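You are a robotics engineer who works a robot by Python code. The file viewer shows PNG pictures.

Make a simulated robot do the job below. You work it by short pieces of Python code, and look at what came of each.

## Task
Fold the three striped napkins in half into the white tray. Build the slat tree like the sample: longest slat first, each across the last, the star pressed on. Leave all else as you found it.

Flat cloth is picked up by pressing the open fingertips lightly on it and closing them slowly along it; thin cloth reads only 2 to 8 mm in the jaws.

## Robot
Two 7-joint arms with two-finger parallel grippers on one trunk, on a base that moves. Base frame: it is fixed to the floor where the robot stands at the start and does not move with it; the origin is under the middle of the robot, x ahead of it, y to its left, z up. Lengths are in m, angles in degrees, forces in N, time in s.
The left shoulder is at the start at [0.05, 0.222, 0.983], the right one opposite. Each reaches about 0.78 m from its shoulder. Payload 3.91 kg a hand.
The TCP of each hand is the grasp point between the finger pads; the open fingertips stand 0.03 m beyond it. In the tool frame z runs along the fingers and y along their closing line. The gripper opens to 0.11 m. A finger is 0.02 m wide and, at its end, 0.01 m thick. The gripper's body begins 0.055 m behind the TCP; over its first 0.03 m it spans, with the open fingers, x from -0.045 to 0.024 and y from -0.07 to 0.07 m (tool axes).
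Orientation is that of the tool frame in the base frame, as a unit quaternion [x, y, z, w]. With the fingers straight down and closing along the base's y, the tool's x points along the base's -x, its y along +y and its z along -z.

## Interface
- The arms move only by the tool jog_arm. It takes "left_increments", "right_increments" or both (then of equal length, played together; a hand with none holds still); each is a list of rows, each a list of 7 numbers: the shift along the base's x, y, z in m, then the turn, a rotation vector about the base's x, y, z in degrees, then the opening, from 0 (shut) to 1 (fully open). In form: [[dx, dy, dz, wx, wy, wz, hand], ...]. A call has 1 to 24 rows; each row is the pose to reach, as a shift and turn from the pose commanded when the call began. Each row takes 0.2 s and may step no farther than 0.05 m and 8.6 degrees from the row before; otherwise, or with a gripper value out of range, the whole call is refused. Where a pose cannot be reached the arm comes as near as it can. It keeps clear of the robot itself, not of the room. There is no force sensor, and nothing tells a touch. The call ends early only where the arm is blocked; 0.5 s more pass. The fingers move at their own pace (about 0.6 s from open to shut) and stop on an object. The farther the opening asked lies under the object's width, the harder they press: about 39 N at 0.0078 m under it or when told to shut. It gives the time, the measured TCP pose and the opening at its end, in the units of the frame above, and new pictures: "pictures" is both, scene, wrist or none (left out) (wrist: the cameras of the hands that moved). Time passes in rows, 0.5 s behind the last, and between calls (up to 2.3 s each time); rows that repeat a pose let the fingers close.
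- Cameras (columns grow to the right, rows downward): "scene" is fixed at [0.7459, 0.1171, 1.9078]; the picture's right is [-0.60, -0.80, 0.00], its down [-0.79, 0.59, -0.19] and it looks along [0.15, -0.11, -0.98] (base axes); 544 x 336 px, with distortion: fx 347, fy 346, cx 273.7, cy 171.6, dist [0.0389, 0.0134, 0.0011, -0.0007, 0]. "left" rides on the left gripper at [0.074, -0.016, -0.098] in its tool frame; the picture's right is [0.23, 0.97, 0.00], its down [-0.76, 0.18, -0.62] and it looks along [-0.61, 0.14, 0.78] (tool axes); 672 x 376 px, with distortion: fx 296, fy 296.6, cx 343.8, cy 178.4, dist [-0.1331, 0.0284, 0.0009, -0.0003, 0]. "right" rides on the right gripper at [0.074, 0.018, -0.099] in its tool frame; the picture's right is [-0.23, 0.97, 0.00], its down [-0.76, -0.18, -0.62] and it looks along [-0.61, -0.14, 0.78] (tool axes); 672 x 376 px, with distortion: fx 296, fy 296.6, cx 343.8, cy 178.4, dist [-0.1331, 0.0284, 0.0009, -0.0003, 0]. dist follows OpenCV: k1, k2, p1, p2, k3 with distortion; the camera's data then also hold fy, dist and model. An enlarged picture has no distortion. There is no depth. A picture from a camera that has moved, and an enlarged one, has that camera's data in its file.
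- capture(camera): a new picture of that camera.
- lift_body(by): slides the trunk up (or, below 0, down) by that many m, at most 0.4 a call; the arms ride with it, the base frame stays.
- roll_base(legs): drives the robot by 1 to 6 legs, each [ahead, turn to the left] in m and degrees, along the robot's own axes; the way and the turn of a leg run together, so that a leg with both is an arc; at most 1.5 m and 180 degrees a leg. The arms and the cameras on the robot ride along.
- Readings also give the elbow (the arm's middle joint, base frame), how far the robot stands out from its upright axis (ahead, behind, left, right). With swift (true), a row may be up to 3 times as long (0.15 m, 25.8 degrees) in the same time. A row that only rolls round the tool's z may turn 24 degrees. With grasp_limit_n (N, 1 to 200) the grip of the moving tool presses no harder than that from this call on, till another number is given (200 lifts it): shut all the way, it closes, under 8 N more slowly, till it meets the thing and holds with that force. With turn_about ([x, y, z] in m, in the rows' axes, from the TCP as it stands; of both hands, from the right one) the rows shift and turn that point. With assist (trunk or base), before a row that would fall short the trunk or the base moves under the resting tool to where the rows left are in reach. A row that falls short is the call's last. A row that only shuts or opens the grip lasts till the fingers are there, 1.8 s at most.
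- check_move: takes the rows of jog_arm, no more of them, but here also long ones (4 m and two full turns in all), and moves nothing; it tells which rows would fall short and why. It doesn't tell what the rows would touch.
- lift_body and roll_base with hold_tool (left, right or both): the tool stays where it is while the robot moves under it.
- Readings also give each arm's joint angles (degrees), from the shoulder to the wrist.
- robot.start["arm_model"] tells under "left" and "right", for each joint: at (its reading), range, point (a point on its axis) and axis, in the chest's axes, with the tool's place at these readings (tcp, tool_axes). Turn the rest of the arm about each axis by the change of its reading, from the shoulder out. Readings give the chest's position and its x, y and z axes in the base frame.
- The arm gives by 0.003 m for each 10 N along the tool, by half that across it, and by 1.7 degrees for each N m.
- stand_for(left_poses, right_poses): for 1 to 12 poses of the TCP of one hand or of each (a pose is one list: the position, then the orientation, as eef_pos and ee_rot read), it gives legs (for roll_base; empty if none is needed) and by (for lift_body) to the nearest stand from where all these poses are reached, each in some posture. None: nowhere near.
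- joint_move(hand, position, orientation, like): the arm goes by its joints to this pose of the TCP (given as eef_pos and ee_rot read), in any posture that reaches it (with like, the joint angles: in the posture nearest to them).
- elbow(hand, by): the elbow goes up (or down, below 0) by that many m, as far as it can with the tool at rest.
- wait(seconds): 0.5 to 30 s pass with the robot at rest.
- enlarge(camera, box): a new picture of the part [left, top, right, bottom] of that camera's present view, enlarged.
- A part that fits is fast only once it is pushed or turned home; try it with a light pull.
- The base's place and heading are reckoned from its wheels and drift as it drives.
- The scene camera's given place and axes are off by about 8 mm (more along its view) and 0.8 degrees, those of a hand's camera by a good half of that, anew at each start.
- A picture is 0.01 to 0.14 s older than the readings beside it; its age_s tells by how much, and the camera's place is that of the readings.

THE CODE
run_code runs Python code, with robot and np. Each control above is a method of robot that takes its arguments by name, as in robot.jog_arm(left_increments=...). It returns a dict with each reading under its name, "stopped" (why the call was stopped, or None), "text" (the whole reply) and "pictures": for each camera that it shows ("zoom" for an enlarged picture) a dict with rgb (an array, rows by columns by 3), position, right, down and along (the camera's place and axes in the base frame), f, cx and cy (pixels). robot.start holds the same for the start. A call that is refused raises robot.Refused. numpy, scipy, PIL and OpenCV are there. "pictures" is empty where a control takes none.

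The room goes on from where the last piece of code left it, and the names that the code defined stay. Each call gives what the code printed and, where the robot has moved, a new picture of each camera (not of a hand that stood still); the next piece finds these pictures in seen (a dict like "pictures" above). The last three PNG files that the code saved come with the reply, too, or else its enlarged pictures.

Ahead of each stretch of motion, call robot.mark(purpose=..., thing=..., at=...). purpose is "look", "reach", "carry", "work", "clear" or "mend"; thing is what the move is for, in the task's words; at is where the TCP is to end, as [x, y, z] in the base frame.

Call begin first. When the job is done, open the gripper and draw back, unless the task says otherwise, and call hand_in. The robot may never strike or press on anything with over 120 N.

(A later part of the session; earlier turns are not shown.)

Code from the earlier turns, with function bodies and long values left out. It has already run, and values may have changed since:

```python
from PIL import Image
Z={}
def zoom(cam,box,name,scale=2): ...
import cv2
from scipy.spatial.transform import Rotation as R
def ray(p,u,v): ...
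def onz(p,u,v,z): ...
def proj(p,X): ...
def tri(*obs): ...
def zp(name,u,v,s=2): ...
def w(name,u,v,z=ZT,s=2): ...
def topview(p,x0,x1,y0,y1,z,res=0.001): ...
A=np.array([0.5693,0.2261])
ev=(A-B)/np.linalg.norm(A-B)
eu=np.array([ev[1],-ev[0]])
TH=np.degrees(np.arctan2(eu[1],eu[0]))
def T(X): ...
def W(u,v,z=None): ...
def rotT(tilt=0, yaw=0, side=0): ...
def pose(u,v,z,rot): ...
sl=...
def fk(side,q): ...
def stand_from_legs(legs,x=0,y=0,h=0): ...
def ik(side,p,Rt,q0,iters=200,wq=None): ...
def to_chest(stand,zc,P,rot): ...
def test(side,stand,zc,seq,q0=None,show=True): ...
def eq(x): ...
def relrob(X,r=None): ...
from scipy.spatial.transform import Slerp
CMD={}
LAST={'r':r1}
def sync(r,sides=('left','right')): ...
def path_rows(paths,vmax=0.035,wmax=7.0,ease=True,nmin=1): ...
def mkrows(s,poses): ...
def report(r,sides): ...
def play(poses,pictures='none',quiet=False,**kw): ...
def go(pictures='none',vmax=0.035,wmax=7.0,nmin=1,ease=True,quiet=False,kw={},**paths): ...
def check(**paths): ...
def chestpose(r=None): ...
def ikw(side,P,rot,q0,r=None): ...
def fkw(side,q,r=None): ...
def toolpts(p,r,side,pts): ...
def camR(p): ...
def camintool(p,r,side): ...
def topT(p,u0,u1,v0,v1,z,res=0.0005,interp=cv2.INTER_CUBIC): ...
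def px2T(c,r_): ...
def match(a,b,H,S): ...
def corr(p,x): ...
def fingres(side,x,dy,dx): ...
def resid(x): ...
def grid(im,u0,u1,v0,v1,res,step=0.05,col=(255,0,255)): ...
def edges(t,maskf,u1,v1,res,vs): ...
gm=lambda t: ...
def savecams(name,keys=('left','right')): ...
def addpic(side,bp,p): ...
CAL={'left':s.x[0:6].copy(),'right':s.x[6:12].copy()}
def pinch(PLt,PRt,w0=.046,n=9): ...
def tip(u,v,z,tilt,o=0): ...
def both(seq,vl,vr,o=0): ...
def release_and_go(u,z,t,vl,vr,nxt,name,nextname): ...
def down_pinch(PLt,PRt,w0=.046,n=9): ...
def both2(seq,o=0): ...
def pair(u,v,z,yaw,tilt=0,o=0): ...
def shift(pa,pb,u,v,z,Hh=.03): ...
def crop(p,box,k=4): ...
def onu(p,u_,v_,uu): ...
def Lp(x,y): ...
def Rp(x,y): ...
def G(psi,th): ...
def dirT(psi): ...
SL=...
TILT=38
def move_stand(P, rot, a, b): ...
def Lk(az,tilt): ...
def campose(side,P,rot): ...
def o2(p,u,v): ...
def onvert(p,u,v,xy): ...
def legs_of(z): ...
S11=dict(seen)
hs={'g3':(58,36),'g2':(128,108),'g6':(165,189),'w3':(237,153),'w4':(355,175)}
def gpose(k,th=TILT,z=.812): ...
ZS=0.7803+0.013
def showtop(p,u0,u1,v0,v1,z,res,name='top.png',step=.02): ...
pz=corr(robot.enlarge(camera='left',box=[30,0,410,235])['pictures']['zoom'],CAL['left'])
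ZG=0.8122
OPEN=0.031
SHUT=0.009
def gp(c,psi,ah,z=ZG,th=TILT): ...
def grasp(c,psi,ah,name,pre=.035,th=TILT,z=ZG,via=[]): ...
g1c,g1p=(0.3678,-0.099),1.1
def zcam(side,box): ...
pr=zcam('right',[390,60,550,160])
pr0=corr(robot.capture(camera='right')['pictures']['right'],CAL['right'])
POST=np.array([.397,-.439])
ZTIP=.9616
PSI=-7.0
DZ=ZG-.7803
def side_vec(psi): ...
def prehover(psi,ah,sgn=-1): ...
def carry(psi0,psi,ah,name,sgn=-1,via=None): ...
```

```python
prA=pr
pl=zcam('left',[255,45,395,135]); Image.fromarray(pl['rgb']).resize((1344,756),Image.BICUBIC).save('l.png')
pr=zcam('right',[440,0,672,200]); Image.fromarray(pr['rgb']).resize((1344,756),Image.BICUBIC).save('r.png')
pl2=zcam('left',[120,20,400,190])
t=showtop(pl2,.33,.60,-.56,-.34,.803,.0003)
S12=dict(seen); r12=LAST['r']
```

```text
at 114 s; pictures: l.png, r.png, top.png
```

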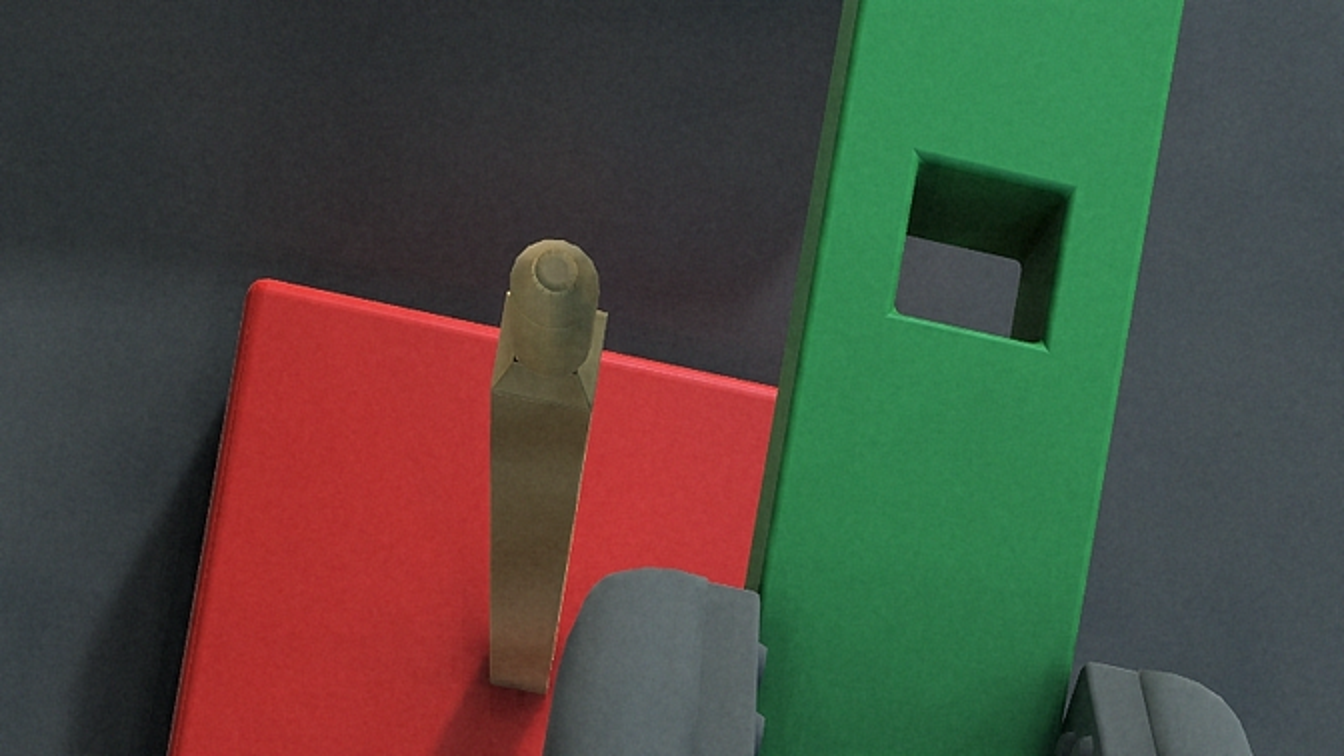

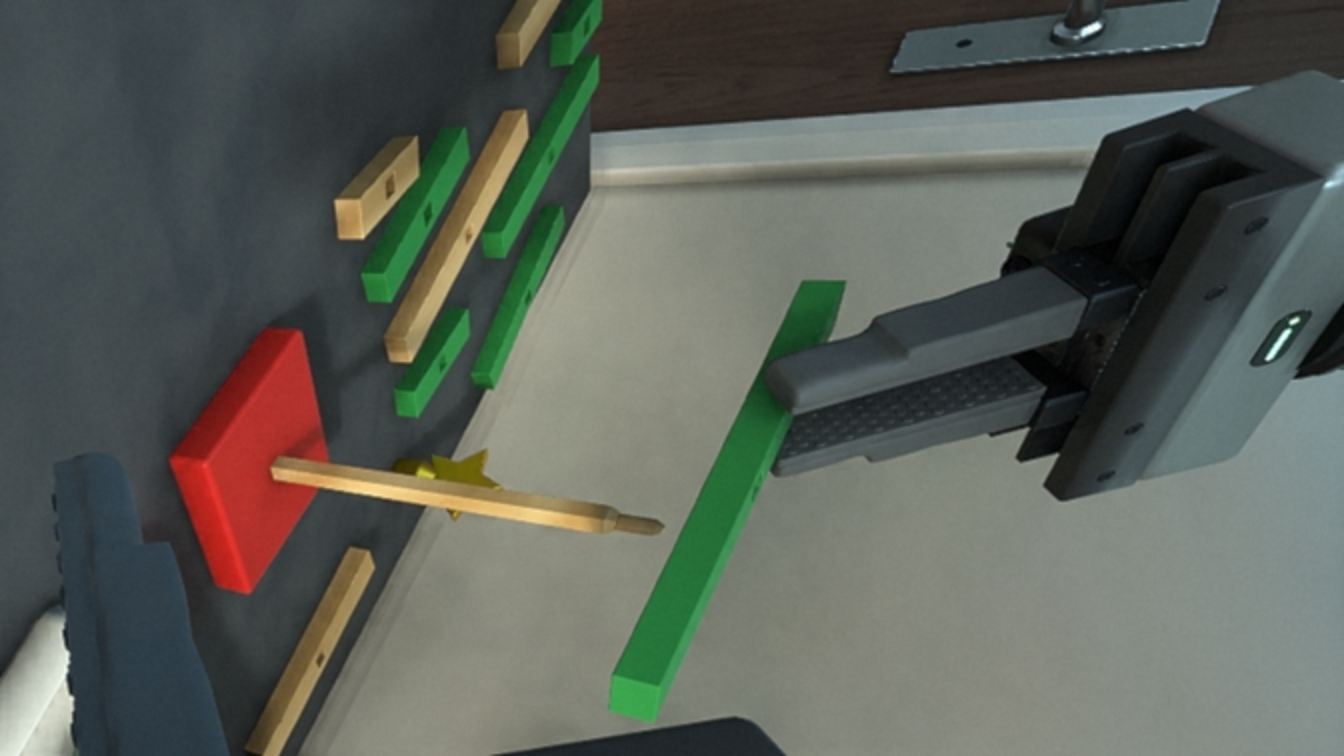

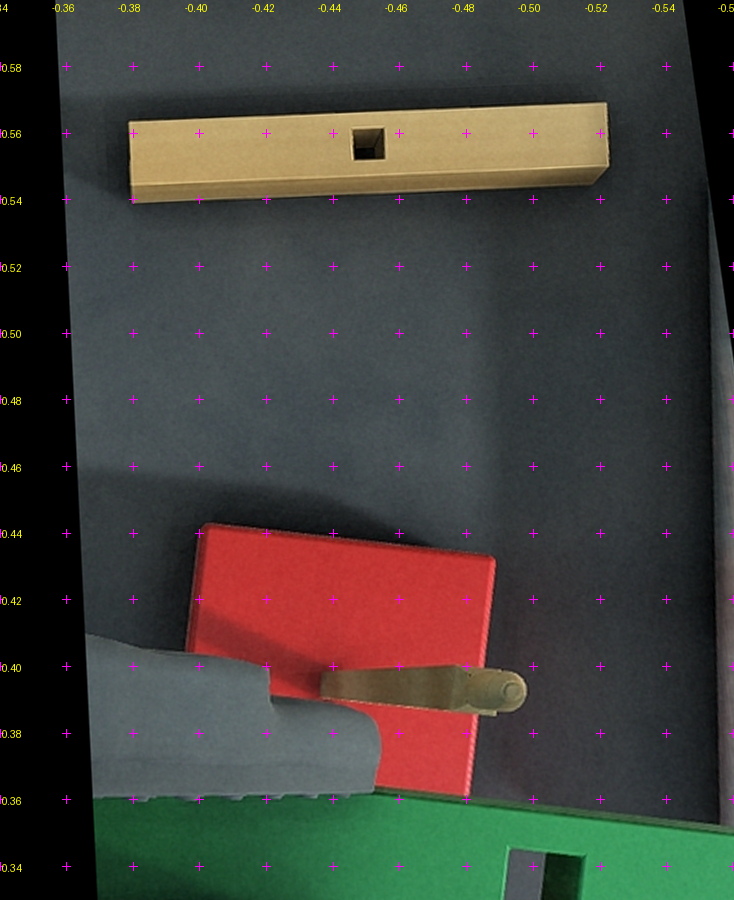

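```python
def dirang(a,b):
    d=np.array(b[:2])-np.array(a[:2]); d=d*np.sign(d[1]); return np.degrees(np.arctan2(-d[0],d[1]))
zt=CMD['left'][0][2]-DZ+.013
print('tip tri',[T(x_) if i==0 else x_ for i,x_ in enumerate(tri(o2(pl,554,270),o2(prA,1143,563)))])
tipT=T(onz(*o2(pl,554,270),ZTIP)); print('tip',tipT)
hc=np.array([T(onz(*o2(pl,*q),zt)) for q in((915,149),(1078,186),(1049,351),(887,315))]); print('hole',hc.mean(0),np.linalg.norm(hc-np.roll(hc,1,0),axis=1))
print('slat dir',dirang(T(onz(*o2(pl,860,0),zt)),T(onz(*o2(pl,765,590),zt))),dirang(T(onz(*o2(pl,1184,0),zt)),T(onz(*o2(pl,1075,655),zt))))
print('base edge',dirang(T(onz(*o2(pl,275,281),.803)),T(onz(*o2(pl,775,388),.803)))-90, dirang(T(onz(*o2(pl,256,300),.803)),T(onz(*o2(pl,180,750),.803))))
sq=[T(onz(*o2(pl,*q),.943)) for q in((491,391),(591,409),(608,312),(507,292))]; print('square top',np.mean(sq,0),np.linalg.norm(np.array(sq)-np.roll(sq,1,0),axis=1),dirang(sq[0],sq[3]),dirang(sq[1],sq[2]))
ft=[T(onz(*o2(pl,*q),.803)) for q in((490,683),(547,694))]; print('foot front',ft,np.mean(ft,0)[:2]-dirT(PSI)*.004)
print('hole bottom far corner',T(onz(*o2(pl,1021,260),zt-.013)),hc[1])
print('TCP',T(CMD['left'][0]))
prz=pr
print('far end',T(onvert(prz,660,683,W(*(hc.mean(0)[:2]-dirT(PSI)*.094)))),T(onvert(prz,615,677,W(*(hc.mean(0)[:2]-dirT(PSI)*.094)))),'near end',T(onvert(prz,845,281,W(*(hc.mean(0)[:2]+dirT(PSI)*.094)))),zt)
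```

```text
tip tri [array([ 0.3943, -0.4388,  0.9618]), [0.0004, 0.0004]]
tip [ 0.3945 -0.4391  0.9616]
hole [ 0.3689 -0.4345  0.9866] [0.0103 0.0103 0.0104 0.0102]
slat dir -6.084029321904343 -6.508408405067642
base edge -6.49254328598262 -6.313612279039246
square top [ 0.3943 -0.4392  0.943 ] [0.0078 0.0078 0.0077 0.0079] -6.008453368396262 -6.793088430491256
foot front [array([ 0.3985, -0.4365,  0.803 ]), array([ 0.3907, -0.4356,  0.803 ])] [ 0.3941 -0.44  ]
hole bottom far corner [ 0.3637 -0.4389  0.9736] [ 0.3632 -0.439   0.9866]
TCP [ 0.3753 -0.386   1.0055]
far end [ 0.3546 -0.5224  0.9848] [ 0.3553 -0.5238  0.9732] near end [ 0.3739 -0.3352  0.9849] 0.9866
at 114 s; pictures: none, as the robot has not moved
```

```python
def thread(shift,dpsi,hole,name,zend=None,low=.927):
    """shift: table-frame move of the hole; dpsi: turn about the hole; ends with the slat's underside at low"""
    P0,q0,_=CMD['left']; Rz=R.from_euler('z',dpsi,degrees=True); Hh=W(hole[0],hole[1],P0[2])
    P=Hh+Rz.apply(P0-Hh)+np.r_[shift[0]*eu+shift[1]*ev,0]; q=Rz*q0
    at=lambda zb:np.r_[P[:2],zb+DZ]
    robot.mark(purpose='carry',thing=name,at=list(at(zend or low)))
    zb0=P0[2]-DZ; L=[]
    for f_,zb in((.4,zb0),(.8,zb0-.002),(.97,ZTIP+.007),(1,ZTIP+.004),(1,ZTIP+.001)):
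        L.append((np.r_[P0[:2]+(P[:2]-P0[:2])*f_,zb+DZ],Slerp([0,1],R.concatenate([q0,q]))(f_),SHUT))
    n=int(np.ceil((ZTIP+.001-low)/.007))
    L+=[(at(z_),q,SHUT) for z_ in np.linspace(ZTIP+.001,low,n+1)[1:]]
    return play(dict(left=L))
POST=np.array([.3945,-.4391]); PSI=-6.4
r=thread(tipT[:2]-hc.mean(0)[:2],-.1,hc.mean(0),'longest slat (green)',.803)
```

```text
left T [ 0.4012 -0.3907  0.9587] err mm [ 0.2  0.  -0.2] deg [-0.2 -0.1  0. ] open 0.0186 q [79.6, 33.8, -68.0, 78.3, -79.0, 73.1, -38.1] elbow [ 0.256 -0.042  1.043]
t 116.3 stopped None chest [0.5334, -0.1072, 1.0827]
at 116 s; pictures: scene, left
```

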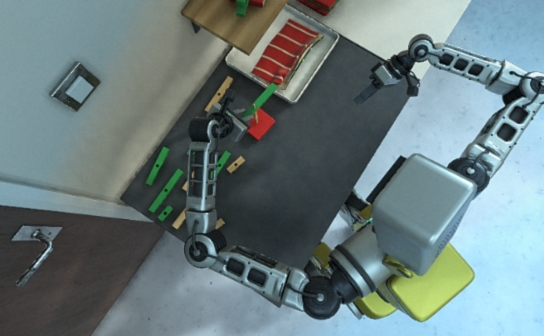

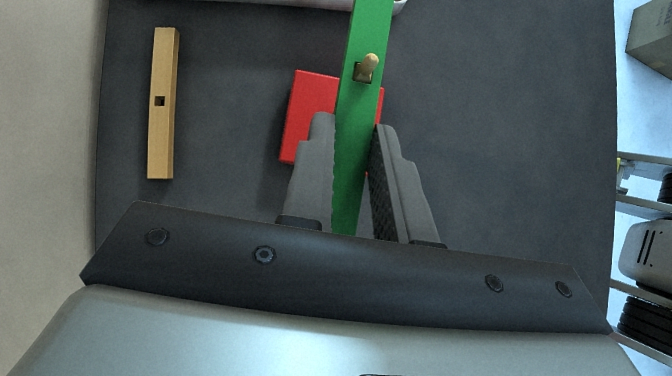

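```python
b=onz(*o2(prA,94,417),.7803); print(T(b),onvert(prA,176,431,b[:2]+.001)[2],'foot',onvert(prA,316,437,W(.3945,-.439))[2])
def slide(zb,name):
    P0,q0,_=CMD['left']; P=np.r_[P0[:2],zb+DZ]
    robot.mark(purpose='carry',thing=name,at=list(P))
    d=P0[2]-P[2]
    if d>.012:
        rows=path_rows(dict(left=[(P+[0,0,.003],q0,SHUT)]),vmax=.018); rows['left']+=[(P,q0,SHUT)]
    else: rows=dict(left=[(P+[0,0,d*.4],q0,SHUT),(P,q0,SHUT)])
    return play(rows)
r=slide(.8032,'longest slat (green)')
def sideview(box=[390,30,660,190]):
    p=zcam('right',box); Image.fromarray(np.rot90(p['rgb']).copy()).resize((567,1008),Image.BICUBIC).save('r.png'); return p
sv=sideview()
```

```text
[ 0.3516 -0.4748  0.7803] 0.7995809290602655 foot 0.8027440445580101
left T [ 0.4008 -0.3908  0.8347] err mm [-0.1 -0.3 -0.4] deg [-0.3 -0.2  0. ] open 0.0186 q [68.2, 33.1, -72.9, 75.2, -82.1, 61.2, -46.5] elbow [ 0.244 -0.042  0.991]
t 118.5 stopped None chest [0.5333, -0.1072, 1.0823]
at 119 s; pictures: scene, left, r.png
```

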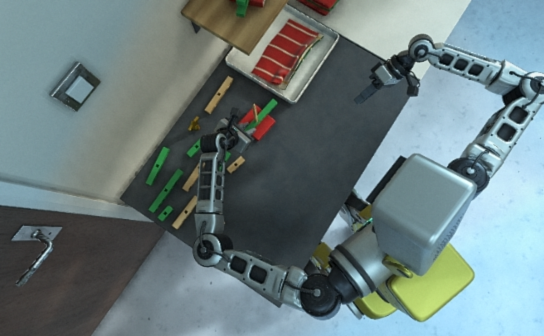

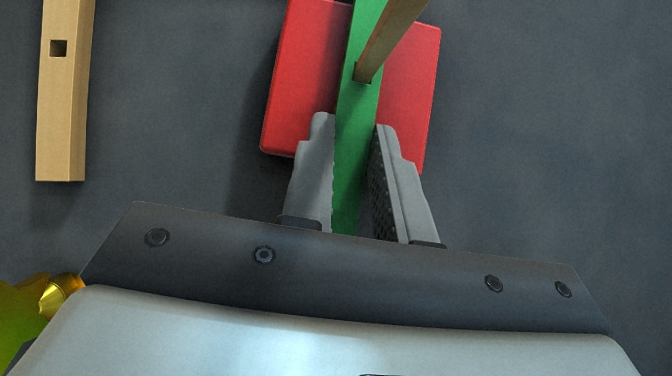

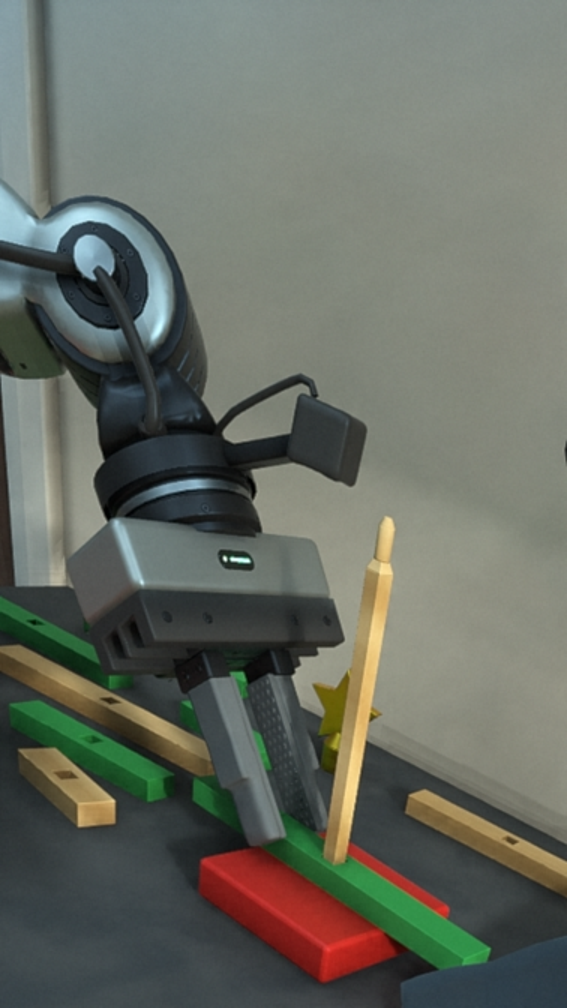

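```python
p13=corr(seen['left'],CAL['left'])
print('w2 hole near',T(onz(p13,58,48,ZS)),'far',T(onz(corr(S12['left'],CAL['left']),156,104,ZS)), 'w2 end',T(onz(p13,36,180,ZS)),T(onz(p13,68,181,ZS)))
# fit scene -> present hand frame from holes seen by both
sc={k:T(w('slats',*sl[k][2],z=ZS))[:2] for k in sl}; sc['w2']=T(w('base',410,201,z=ZS))[:2]
hand={k:T(onz(corr(S11['left'],CAL['left']),*q,ZS))[:2] for k,q in hs.items()}
hand['g1']=np.array([.3675,-.0986]); hand['w2']=T(onz(p13,58,48,ZS))[:2]
sc['post']=T(w('base',722,434,z=.802))[:2]; hand['post']=POST
ks=list(hand); M,_=cv2.estimateAffinePartial2D(np.array([sc[k] for k in ks])*1000,np.array([hand[k] for k in ks])*1000,method=cv2.LMEDS)
Aa=np.c_[np.array([sc[k] for k in ks]),np.ones(len(ks))]; Mf=np.linalg.lstsq(Aa,np.array([hand[k] for k in ks]),rcond=None)[0]; print(Mf.T)
for k in sc:
    pred=np.r_[sc[k],1]@Mf; print(k,pred,(hand[k]-pred)*1000 if k in hand else '')
MAP={k:np.r_[sc[k],1]@Mf for k in sc}
```

```text
w2 hole near [ 0.5621 -0.4512  0.7933] far [ 0.5612 -0.453   0.7933] w2 end [ 0.5685 -0.3775  0.7933] [ 0.55   -0.3779  0.7933]
[[ 1.0167 -0.0188 -0.0043]
 [ 0.0191  1.0154  0.0123]]
g1 [ 0.3678 -0.0988] [-0.2703  0.2265]
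g2 [ 0.5091 -0.0817] [-0.3923 -0.2399]
g3 [ 0.5828 -0.1313] [-0.025  -0.0717]
g4 [ 0.4135 -0.2483] 
g5 [ 0.5154 -0.2573] 
g6 [ 0.4647 -0.0219] [ 0.2925 -0.2198]
w1 [ 0.4639 -0.2052] 
w3 [ 0.4114 -0.0622] [0.6442 0.244 ]
w4 [ 0.3121 -0.0624] [-0.3353  0.0944]
w5 [ 0.3701 -0.2806] 
w2 [ 0.5622 -0.4516] [-0.0989  0.3938]
post [ 0.3943 -0.4387] [ 0.1849 -0.4273]
at 119 s; pictures: none, as the robot has not moved
```

```python
def release(name,drop=.001):
    P0,q,_=CMD['left']; zt_=q.apply([0,0,1.]); back=-np.r_[zt_[:2]/np.linalg.norm(zt_[:2]),0]
    P=P0-[0,0,drop]
    robot.mark(purpose='clear',thing=name,at=list(P+back*.012+[0,0,.022]))
    play(dict(left=[(P,q,.022),(P,q,OPEN),(P+back*.002+[0,0,.005],q,OPEN),(P+back*.012+[0,0,.022],q,OPEN)]),quiet=True)
    return P,q,back
DIRS={k:SL[k][3]+1.07 for k in SL}; DIRS['w2']=2.3
def next_grasp(k,ah,name,psi_from,th=TILT,zvia=.875,z=ZG):
    P0,q0,_=CMD['left']; P,q=gp(MAP[k],DIRS[k],ah,z,th)
    zt_=q0.apply([0,0,1.]); back=-np.r_[zt_[:2]/np.linalg.norm(zt_[:2]),0]
    v1=P0+back*.035+[0,0,.012]
    mid=(v1+P)/2; mid[2]=max(zvia,(v1[2]+P[2])/2+.02)
    via=[(v1,q0,OPEN),(mid,G((psi_from+DIRS[k])/2,(TILT+th)/2),OPEN)]
    return grasp(MAP[k],DIRS[k],ah,name,th=th,z=z,via=via)
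release('longest slat (green)',.0015)
r=next_grasp('w1',.05,'second slat (plain)',PSI)
sv=sideview([390,40,560,170])
```

```text
left T [ 0.4611 -0.1551  0.812 ] err mm [-0.2  0.1 -0.2] deg [-0.3 -0.1 -0.2] open 0.0186 q [59.1, 56.8, -63.9, 68.3, -69.2, 66.9, -69.9] elbow [0.191 0.074 0.999]
t 123.4 stopped None chest [0.5333, -0.1073, 1.0823]
at 123 s; pictures: scene, left, r.png
```

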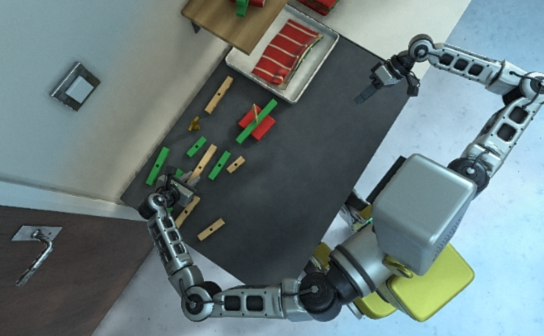

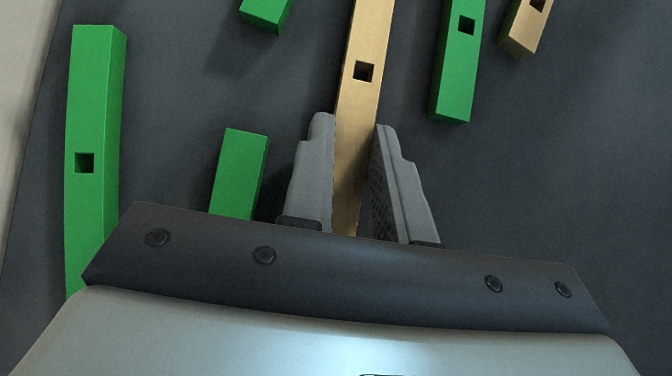

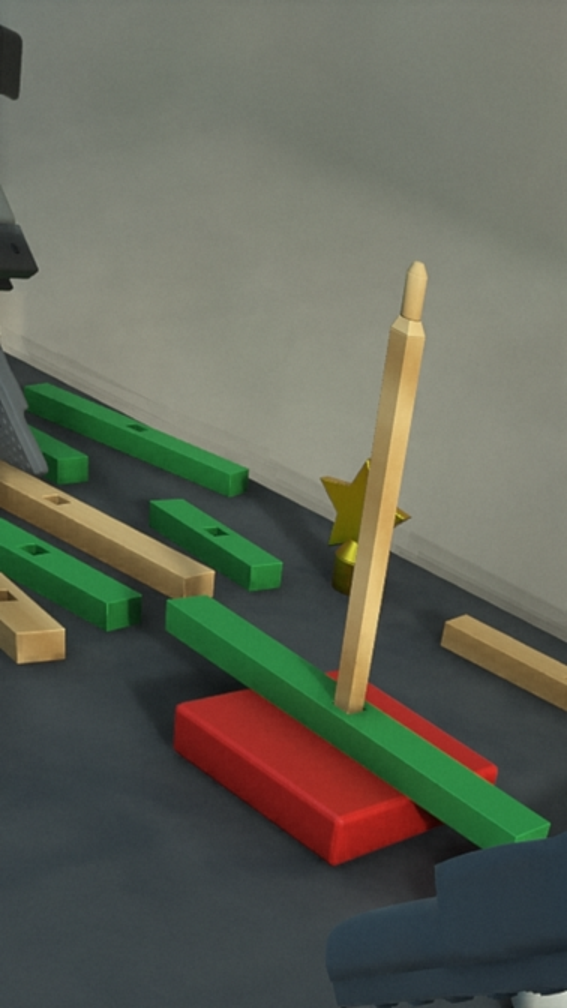

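```python
from scipy.ndimage import map_coordinates, gaussian_filter
def rect(p,c,psi,z,half,res):
    n=int(half/res); ii=(np.arange(-n,n+1)*res)
    Aa,Bb=np.meshgrid(-ii,ii,indexing='ij')   # rows: along (-dirT up), cols: -side
    uv=np.array(c)[:2]+Aa[...,None]*(-dirT(psi))+Bb[...,None]*(-side_vec(psi))
    XY=A+uv[...,:1]*eu+uv[...,1:]*ev
    P=np.concatenate([XY,np.full(Aa.shape+(1,),z)],-1)-p['position']; d=P@p['along']
    uu=p['f']*(P@p['right'])/d+p['cx']; vv=p['f']*(P@p['down'])/d+p['cy']
    im=cv2.remap(p['rgb'],uu.astype('f4'),vv.astype('f4'),cv2.INTER_CUBIC)
    back=lambda r_,c_: np.array(c)[:2]+(n-r_)*res*(-dirT(psi))+(c_-n)*res*(-side_vec(psi))
    return im,n,back
def measure(psi,ah,dz=None,tipguess=None):
    dz=DZ if dz is None else dz
    P=T(CMD['left'][0]); zt=P[2]-dz+.013; h0=P[:2]-dirT(psi)*ah; t0=POST if tipguess is None else tipguess
    p0=corr(robot.capture(camera='left')['pictures']['left'],CAL['left'])
    def zoomat(X):
        q=proj(p0,X); return zcam('left',[int(q[0]-56),max(0,int(q[1]-32)),int(q[0]+56),max(0,int(q[1]-32))+63])
    res=.00006
    im,n,back=rect(zoomat(W(*h0,zt)),h0,psi,zt,.013,res)
    g=gaussian_filter(im.astype(float).mean(-1),2); gy,gx=np.gradient(g); hs_=.0102/2/res; k=int(hs_*.8)
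    Sx=cv2.blur(gx,(1,2*k+1)); Sy=cv2.blur(gy,(2*k+1,1)); h=int(round(hs_)); m=int(.004/res); best=(-1e9,)
    sq=lambda x_:np.sign(x_)*np.sqrt(np.abs(x_))
    for hh_ in range(h-4,h+3):
        rr=slice(n-m,n+m+1)
        sc_=sq(-Sx[rr,n-m-hh_:n+m+1-hh_])+sq(Sx[rr,n-m+hh_:n+m+1+hh_])+sq(-Sy[n-m-hh_:n+m+1-hh_,rr])+sq(Sy[n-m+hh_:n+m+1+hh_,rr])
        i,j=np.unravel_index(sc_.argmax(),sc_.shape)
        if sc_[i,j]>best[0]: best=(sc_[i,j],i+n-m,j+n-m,hh_)
    _,hr,hc_,hh_=best; hole=back(hr,hc_); im1=im.copy(); cv2.rectangle(im1,(int(hc_-hh_),int(hr-hh_)),(int(hc_+hh_),int(hr+hh_)),(255,0,255),1)
    im,n,back=rect(zoomat(W(*t0,ZTIP)),t0,psi,ZTIP,.013,res)
    g=gaussian_filter(im.astype(float).mean(-1),1.6); gy,gx=np.gradient(g); an=np.linspace(0,2*np.pi,48,endpoint=False); m=int(.005/res)
    ii,jj=np.meshgrid(np.arange(n-m,n+m+1),np.arange(n-m,n+m+1),indexing='ij'); best=(-1,)
    for rad in(.0013,.0014,.0015,.0016):
        sc_=sum(np.minimum(np.abs(map_coordinates(gx,[ii+rad/res*np.sin(a),jj+rad/res*np.cos(a)],order=1)*np.cos(a)+map_coordinates(gy,[ii+rad/res*np.sin(a),jj+rad/res*np.cos(a)],order=1)*np.sin(a)),1.2) for a in an)
        i,j=np.unravel_index(sc_.argmax(),sc_.shape)
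        if sc_[i,j]>best[0]: best=(sc_[i,j],ii[i,j],jj[i,j],rad)
    _,tr,tc,rad=best; tip_=back(tr,tc); im2=im.copy()
    for a in an[::4]: cv2.circle(im2,(int(tc+rad/res*np.cos(a)),int(tr+rad/res*np.sin(a))),1,(255,0,255),-1)
    Image.fromarray(np.hstack([im1,im2])).save('m.png')
    print('hole',hole,'off nominal mm',((hole-h0)*1000).round(1),'size %.4f'%(2*hh_*res),'tip',tip_,'off mm',((tip_-t0)*1000).round(1),'score %.1f'%best[0])
    return hole,tip_
PSX=PSI+90
P,q=prehover(PSX,.05,+1); P0,q0,_=CMD['left']; mid=(P0+P)/2; mid[2]=.965
c=check(left=[(P0+[0,0,.035],q0,SHUT),(mid,G(43,TILT),SHUT),(P,q,SHUT),gp(POST,PSX,.05,.815+DZ)+(SHUT,)])
if 'every row' in c['text']:
    r=carry(DIRS['w1'],PSX,.05,'second slat (plain)',+1)
    hole,tp=measure(PSX,.05)
```

```text
every row is in reach
left T [ 0.3478 -0.4052  1.0064] err mm [-0.3  0.4  0.9] deg [-0.   0.  -0.1] open 0.0186 q [90.6, 20.4, -77.3, 102.8, -125.5, 102.6, 85.8] elbow [ 0.265 -0.112  1.093]
t 126.8 stopped None chest [0.5333, -0.1072, 1.0857]
hole [ 0.3974 -0.4097] off nominal mm [-0.2  1.5] size 0.0097 tip [ 0.3952 -0.4391] off mm [0.7 0. ] score 55.9
at 127 s; pictures: scene, left, m.png
```

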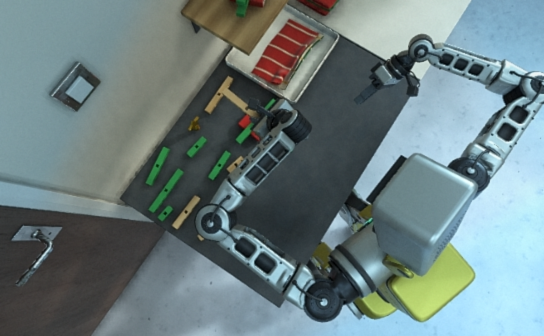

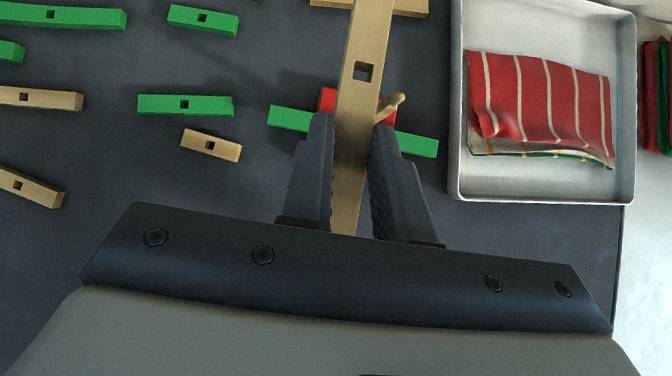

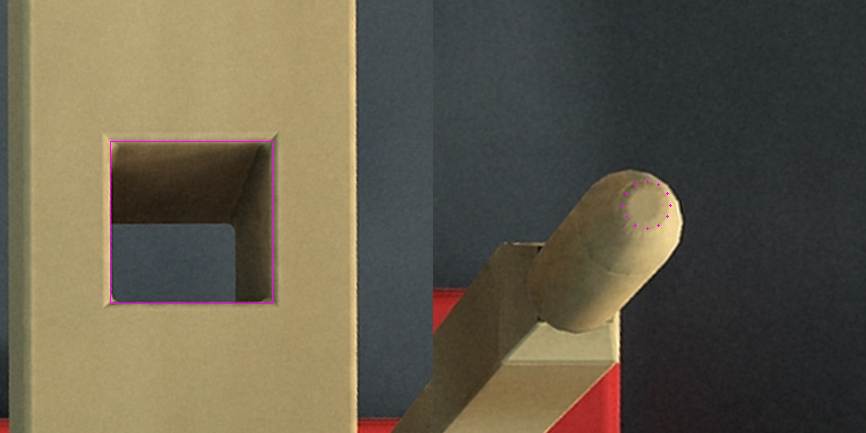

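```python
def level(k): return .8022+.013*k
def put(k,hole,tp,name):
    global POST
    POST=(POST+tp)/2
    zb=level(k)+.0006
    r=thread(tp-hole,0,hole,name,zb,low=max(.929,zb))
    e=r['left_eef_pos'][2]-CMD['left'][0][2]
    if zb<.929:
        if e>.0016: print('CAUGHT',e); return False
        r=slide(zb,name); e=r['left_eef_pos'][2]-CMD['left'][0][2]
    if e>.0025: print('HIGH',e); return False
    return True
ok=put(1,hole,tp,'second slat (plain)')
sv=sideview([390,30,620,170])
```

```text
left T [ 0.3454 -0.4347  0.961 ] err mm [-0.3  0.2  0.1] deg [ 0.1  0.  -0. ] open 0.0186 q [86.6, 15.6, -81.5, 98.7, -130.5, 99.1, 88.5] elbow [ 0.263 -0.138  1.071]
t 129.2 stopped None chest [0.5333, -0.1072, 1.0858]
left T [ 0.3456 -0.4347  0.8476] err mm [-0.1  0.3 -0.1] deg [ 0.1  0.  -0. ] open 0.0186 q [75.7, 15.7, -90.0, 96.3, -142.1, 89.8, 93.4] elbow [ 0.256 -0.135  1.014]
t 131.5 stopped None chest [0.5333, -0.1072, 1.0858]
at 131 s; pictures: scene, left, r.png
```

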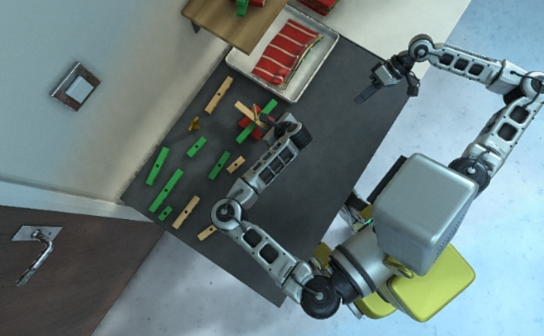

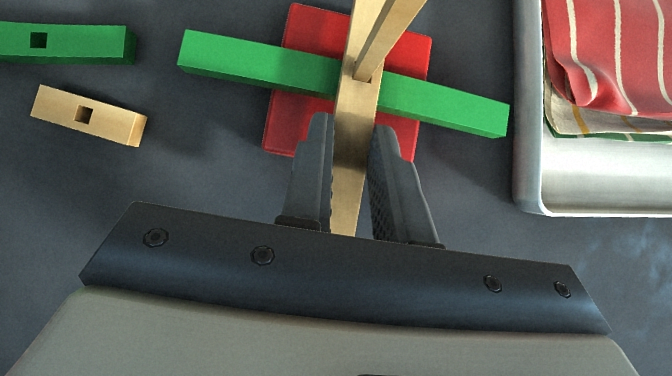

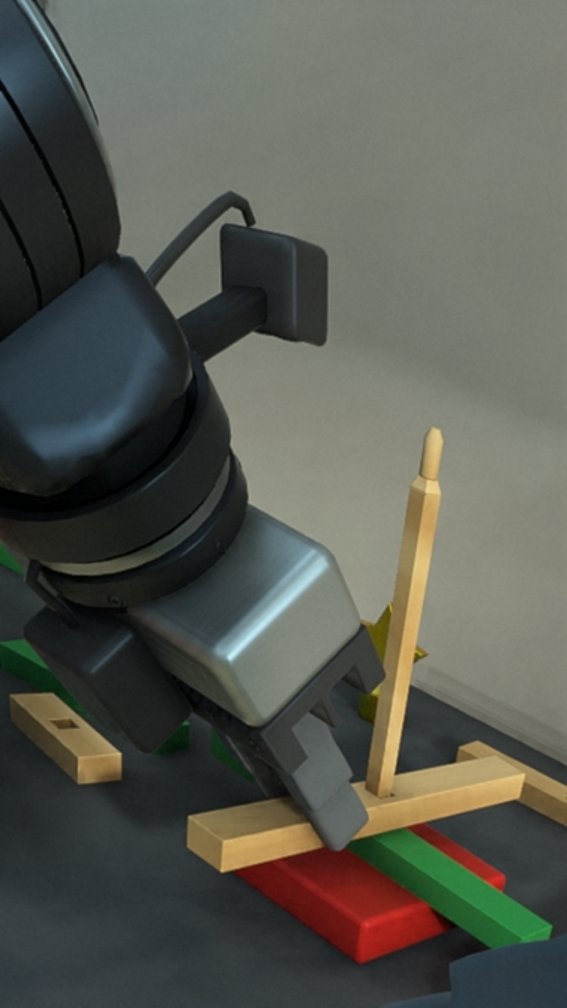

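```python
def plan_next(k,ah,psi_from,th=TILT,z=ZG):
    P0,q0,_=CMD['left']; P,q=gp(MAP[k],DIRS[k],ah,z,th)
    zt_=q0.apply([0,0,1.]); back=-np.r_[zt_[:2]/np.linalg.norm(zt_[:2]),0]
    v1=P0+back*.047+[0,0,.034]; mid=(v1+P)/2; mid[2]=max(.875,(v1[2]+P[2])/2+.02)
    return 'every row' in check(left=[(v1,q0,OPEN),(mid,G((psi_from+DIRS[k])/2,(TILT+th)/2),OPEN),(P+[0,0,.035],q,OPEN),(P,q,OPEN)])['text']
def fetch(k,ah,name,psi_from,psi_to,prev,th=TILT):
    if not plan_next(k,ah,psi_from,th): return None
    release(prev,.0006)
    r=next_grasp(k,ah,name,psi_from,th)
    if not(.016<r['left_opening']<.0205) or r['left_eef_pos'][2]-CMD['left'][0][2]>.0015: print('BAD GRIP'); return None
    r=carry(DIRS[k],psi_to,ah,name,-1 if psi_to<45 else 1)
    return measure(psi_to,ah)
N3='third slat (green)'
m=fetch('g2',.032,N3,PSX,PSI,'second slat (plain)')
```

```text
every row is in reach
left T [ 0.5083 -0.0495  0.8123] err mm [-0.1  0.1  0.1] deg [-0.2  0.1  0.1] open 0.0186 q [72.5, 48.8, -80.7, 28.2, -53.4, 81.7, -98.7] elbow [0.225 0.033 1.022]
t 139.3 stopped None chest [0.5333, -0.1072, 1.0823]
left T [ 0.3719 -0.3908  1.0056] err mm [-0.3  0.4  0.1] deg [-0.3 -0.1  0. ] open 0.0186 q [94.4, 38.1, -83.1, 85.9, -67.6, 66.7, -32.4] elbow [ 0.253 -0.021  1.104]
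t 142.6 stopped None chest [0.5333, -0.1071, 1.0831]
hole [ 0.3677 -0.4225] off nominal mm [-0.8  0.5] size 0.0098 tip [ 0.3949 -0.4384] off mm [0.1 0.7] score 56.0
at 143 s; pictures: scene, left, m.png
```

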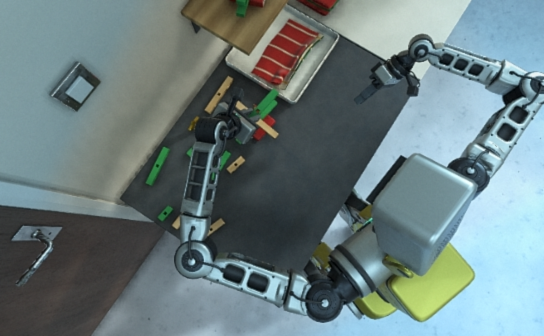

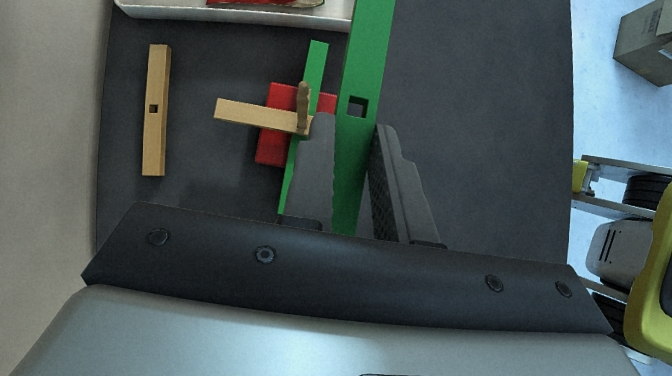

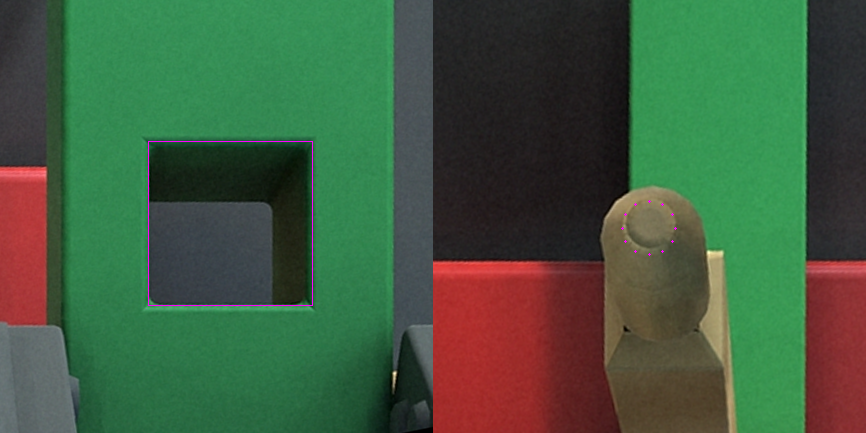

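```python
ok=put(2,*m,N3)
prq=corr(Z['postR'],CAL['right']); pb=dict(Z['base'])
def sc2hand(p,u,v,z): return np.r_[T(onz(p,u,v,z))[:2],1]@Mf
# star in the side view taken before the base moved (old frame), using its place from the scene map
for nm,q in[('socket foot',(226,482))]: print(nm,sc2hand(*o2(pb,*q),.7803))
sxy_old=W(.5487+.011,-.3295-.007)
for nm,q in[('foot',(452,627)),('socket top',(503,622)),('top',(655,657)),('arm L',(626,598)),('arm R',(568,696)),('leg L',(530,598)),('leg R',(490,660))]: print(nm,T(onvert(prq,*q,sxy_old)))
p=zoom('scene',[176,108,214,138],'star')
```

```text
left T [ 0.3994 -0.4068  0.961 ] err mm [-0.   0.3  0.1] deg [-0.3 -0.1  0. ] open 0.0186 q [89.6, 33.4, -84.2, 77.2, -68.6, 64.2, -38.7] elbow [ 0.26  -0.046  1.083]
t 145.0 stopped None chest [0.5333, -0.1072, 1.083]
left T [ 0.3992 -0.4067  0.8606] err mm [-0.2  0.4 -0.1] deg [-0.3 -0.2 -0. ] open 0.0186 q [80.1, 32.8, -88.0, 75.6, -71.3, 54.7, -44.7] elbow [ 0.257 -0.048  1.039]
t 146.9 stopped None chest [0.5333, -0.1072, 1.0831]
socket foot [ 0.5578 -0.312 ]
foot [ 0.5579 -0.3352  0.779 ]
socket top [ 0.5542 -0.3326  0.7961]
top [ 0.5573 -0.3347  0.8479]
arm L [ 0.5425 -0.3247  0.8338]
arm R [ 0.5714 -0.3454  0.8243]
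leg L [ 0.5463 -0.3272  0.803 ]
leg R [ 0.5654 -0.3407  0.7952]
star 11.08 times; it has an f, cx and cy of its own (333, 544, 3) {'position': array([0.7459, 0.1171, 1.9078]), 'right': array([-0.5966, -0.8025,  0.    ]), 'down': array([-0.7881,  0.5859, -0.189 ]), 'along': array([ 0.1516, -0.1127, -0.982 ]), 'f': 3844.0, 'cx': 1140.5, 'cy': 704.8, 'age_s': 0.109}
at 147 s; pictures: scene, left, star.png
```

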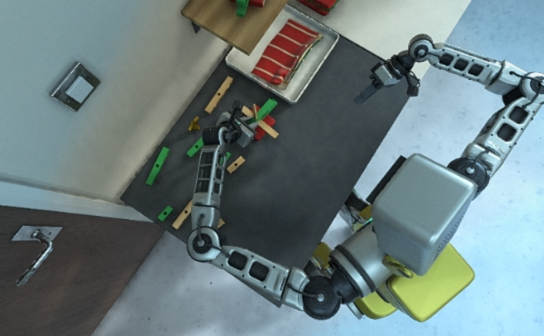

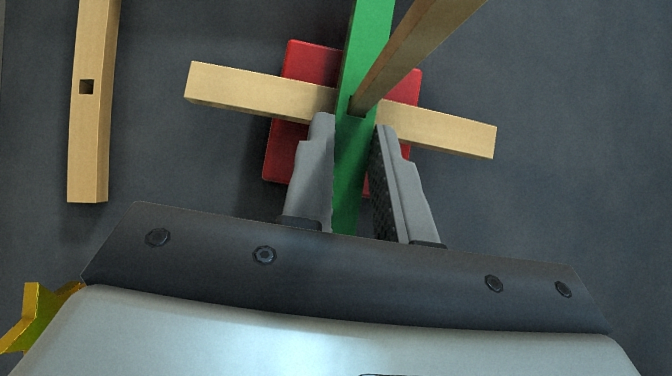

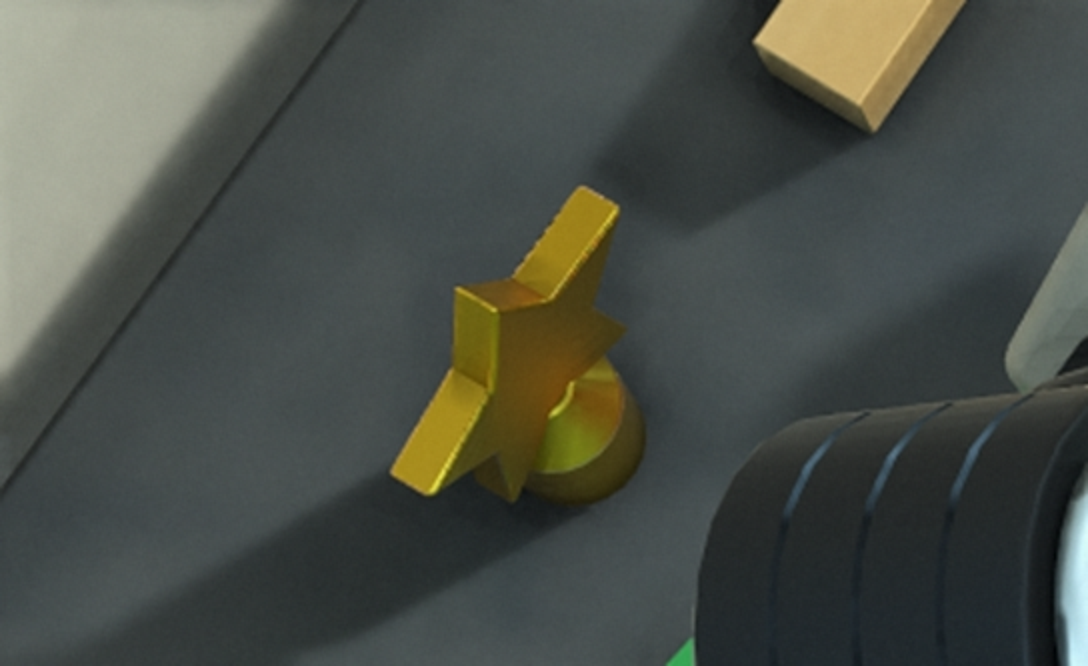

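```python
rr=LAST['r']; t=T(CMD['right'][0])
test('right',(-.15,-.2985,-34),1.083,[('rest',t[0],t[1],t[2],CMD['right'][1])],np.array(rr['right_joint angles']))
N4='fourth slat (plain)'
if ok:
    release(N3,.0006)
    P0,q0,_=CMD['left']
    robot.mark(purpose='reach',thing=N4,at=list(gp(MAP['w2'],DIRS['w2'],.017)[0]))
    r=go(left=[(W(.42,-.365,.90),q0,OPEN),(W(.49,-.375,.915),G(0,TILT),OPEN)])
    Sb=savecams('b')
    r=robot.roll_base(legs=[[0,-16]],hold_tool='both'); print(r['text']); 
    for s_ in('left','right'): print(s_,(np.array(r[s_+'_eef_pos'])-CMD[s_][0])*1000)
    sync(r); x,y,hh=r['robot x, y, heading']; print(T([x,y]),hh-TH)
```

```text
right rest [  77.   53.  -76.   96.  -55.   72. -155.] err 0.0 0.0 elbow [-0.2   -0.805  1.045] wrist [ 0.087 -0.786  1.068]
left T [ 0.4894 -0.3753  0.9151] err mm [-0.5 -0.5  0.1] deg [-0.1  0.1 -0.1] open 0.0308 q [85.1, 27.0, -83.1, 51.5, -66.4, 66.4, -53.8] elbow [ 0.264 -0.079  1.062]
t 149.7 stopped None chest [0.5333, -0.1073, 1.0831]
time: 152.6
left_eef_pos: [1.1593, 0.0443, 0.9147]
left_ee_rot: [0.776, -0.54, 0.267, 0.186]
left_opening: 0.0308
left_joint angles: [84.8, 32.4, -83.1, 56.4, -67.0, 65.3, -51.7]
left_elbow: [0.848, 0.254, 1.0621]
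right_eef_pos: [0.928, -0.3401, 0.9402]
right_ee_rot: [0.018, 0.913, 0.407, 0.007]
right_opening: 0.0169
right_joint angles: [72.0, 75.8, -72.3, 108.7, -51.8, 66.9, -154.6]
right_elbow: [0.667, -0.615, 1.061]
trunk travel left (down, up): [-0.325, 0.157]
robot x, y, heading: [0.5324, -0.108, -0.5]
stands out: [0.67, 0.29, 0.43, 0.57]
chest position: [0.5333, -0.1072, 1.0831]
chest axes: [[0.9999, -0.0104, 0.0], [0.0104, 0.9999, 0.0], [0.0, 0.0, 1.0]]
stopped in leg 1: the robot was blocked (the scanner: something stands in the base's way); the commanded pose is now the measured one
left [ 0.332 -0.095 -0.3  ]
right [-0.5  0.  -0.1]
[-0.1505 -0.3005] -20.80047484627875
at 153 s; pictures: scene, left
```

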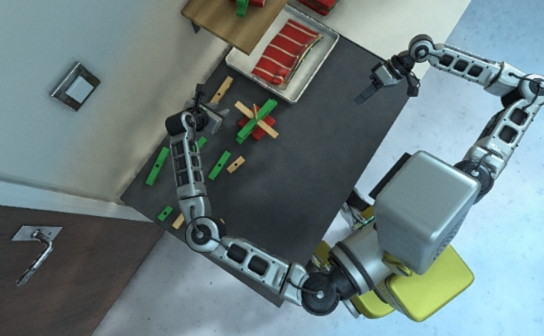

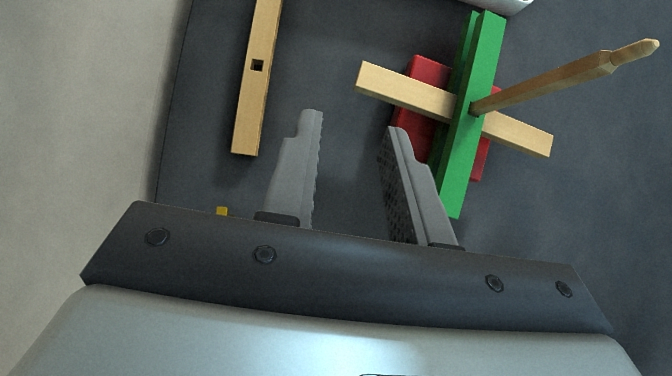

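```python
pz=zcam('left',[190,20,330,165]); 
pc=corr(seen['left'],CAL['left']); print('w2 hole',T(onz(pc,258,65,ZS)),MAP['w2'],'tip',T(onz(pc,658,42,ZTIP)),POST)
def gskew(k,psi,s_,th=TILT,z=ZG):
    p=MAP[k]+dirT(DIRS[k])*s_+dirT(psi)*.0135; return W(p[0],p[1],z),G(psi,th)
for s_ in(.010,.018):
  for psi in(18,22,26,30):
    P,q=gskew('w2',psi,s_); c_,Rc=chestpose(); sh=c_+Rc@[.05,.2222,0]
    rr=robot.check_move(left_increments=mkrows('left',[(P+[0,0,.05],q,.043),(P,q,.043)]))
    print(s_,psi,round(np.linalg.norm(P-q.apply([0,0,.19])-sh),4),rr['text'][:150])
```

```text
w2 hole [ 0.5611 -0.4517  0.7933] [ 0.5622 -0.4516] tip [ 0.3929 -0.4403  0.9616] [ 0.3949 -0.4387]
0.01 18 0.5954 left hand would fall short: row 2 (row 2: the arm is stretched; short by 0.039 m and 0.0 degrees; the last pose is in reach with the trunk moved by -0
0.01 22 0.5887 every row is in reach
0.01 26 0.5825 every row is in reach
0.01 30 0.5768 every row is in reach
0.018 18 0.5924 left hand would fall short: row 2 (row 2: the arm is stretched; short by 0.02 m and 0.0 degrees; the last pose is in reach with the trunk moved by -0.
0.018 22 0.5856 every row is in reach
0.018 26 0.5793 every row is in reach
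0.018 30 0.5735 every row is in reach
at 153 s; pictures: scene, 173_zoom.png
```

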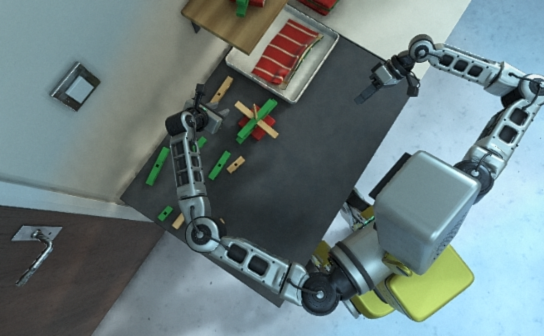

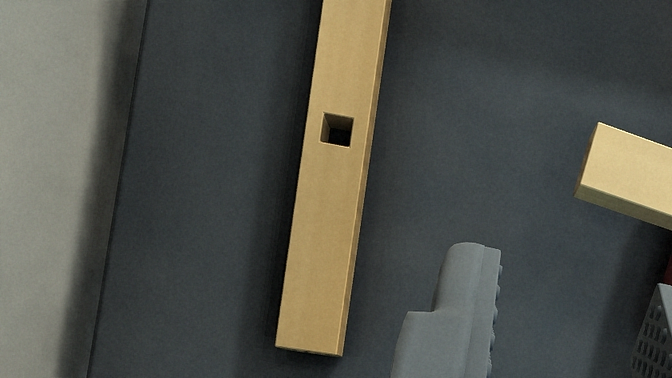

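```python
for k in MAP: MAP[k]=MAP[k]+[-.0011,-.0004]
POST=np.array([.3935,-.4397])
def grasp_skew(k,psi,s_,name,op=.043,via=[]):
    P,q=gskew(k,psi,s_)
    robot.mark(purpose='reach',thing=name,at=list(P))
    rows=path_rows(dict(left=list(via)+[(P+[0,0,.045],q,op),(P,q,op)]),vmax=.024)
    rows['left']+=[(P,q,op)]+[(P,q,o) for o in np.linspace(op,.017,6)[1:]]+[(P,q,SHUT),(P,q,SHUT)]
    return play(rows)
r=grasp_skew('w2',26,.016,N4)
```

```text
left T [ 0.5542 -0.4233  0.812 ] err mm [-0.5  0.4 -0.2] deg [ 0.2 -0.2 -0.3] open 0.0186 q [77.0, 12.6, -86.3, 26.9, -72.9, 47.2, -40.2] elbow [ 0.262 -0.171  1.018]
t 156.6 stopped None chest [0.5333, -0.1072, 1.0831]
at 157 s; pictures: scene, left
```

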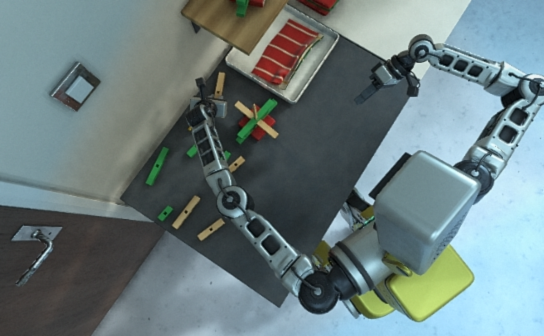

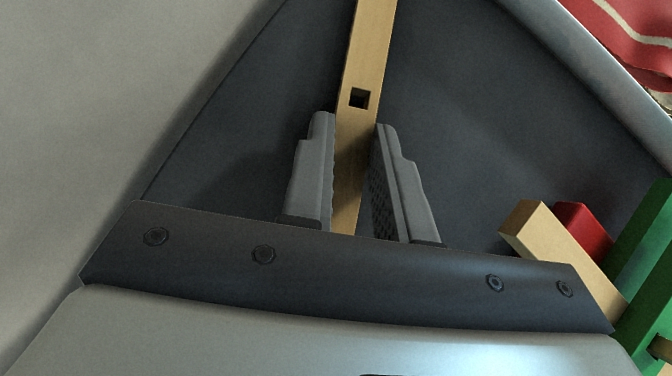

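```python
pc=corr(seen['left'],CAL['left']); h=T(onz(pc,360,98,ZS)); ah=float((T(CMD['left'][0])[:2]-h[:2])@dirT(26)); print('ah',ah,'lat',(T(CMD['left'][0])[:2]-h[:2])@side_vec(26))
via=[(W(.52,-.395,.935),G(35,TILT),SHUT),(W(.45,-.385,1.0),G(58,TILT),SHUT)]
r=carry(26,PSX,ah,N4,+1,via=via)
m=measure(PSX,ah)
```

```text
ah 0.034826999428646886 lat 0.0007957834751632475
left T [ 0.3516 -0.4071  1.0056] err mm [-0.2 -0.3  0.1] deg [ 0.3 -0.1  0.2] open 0.0186 q [114.3, 23.3, -104.3, 104.2, -107.5, 83.7, 96.3] elbow [ 0.254 -0.109  1.194]
t 159.4 stopped None chest [0.5333, -0.1074, 1.0823]
hole [ 0.3868 -0.4101] off nominal mm [0.3 0.6] size 0.0098 tip [ 0.3946 -0.439 ] off mm [1.1 0.7] score 56.1
at 159 s; pictures: scene, left, m.png
```

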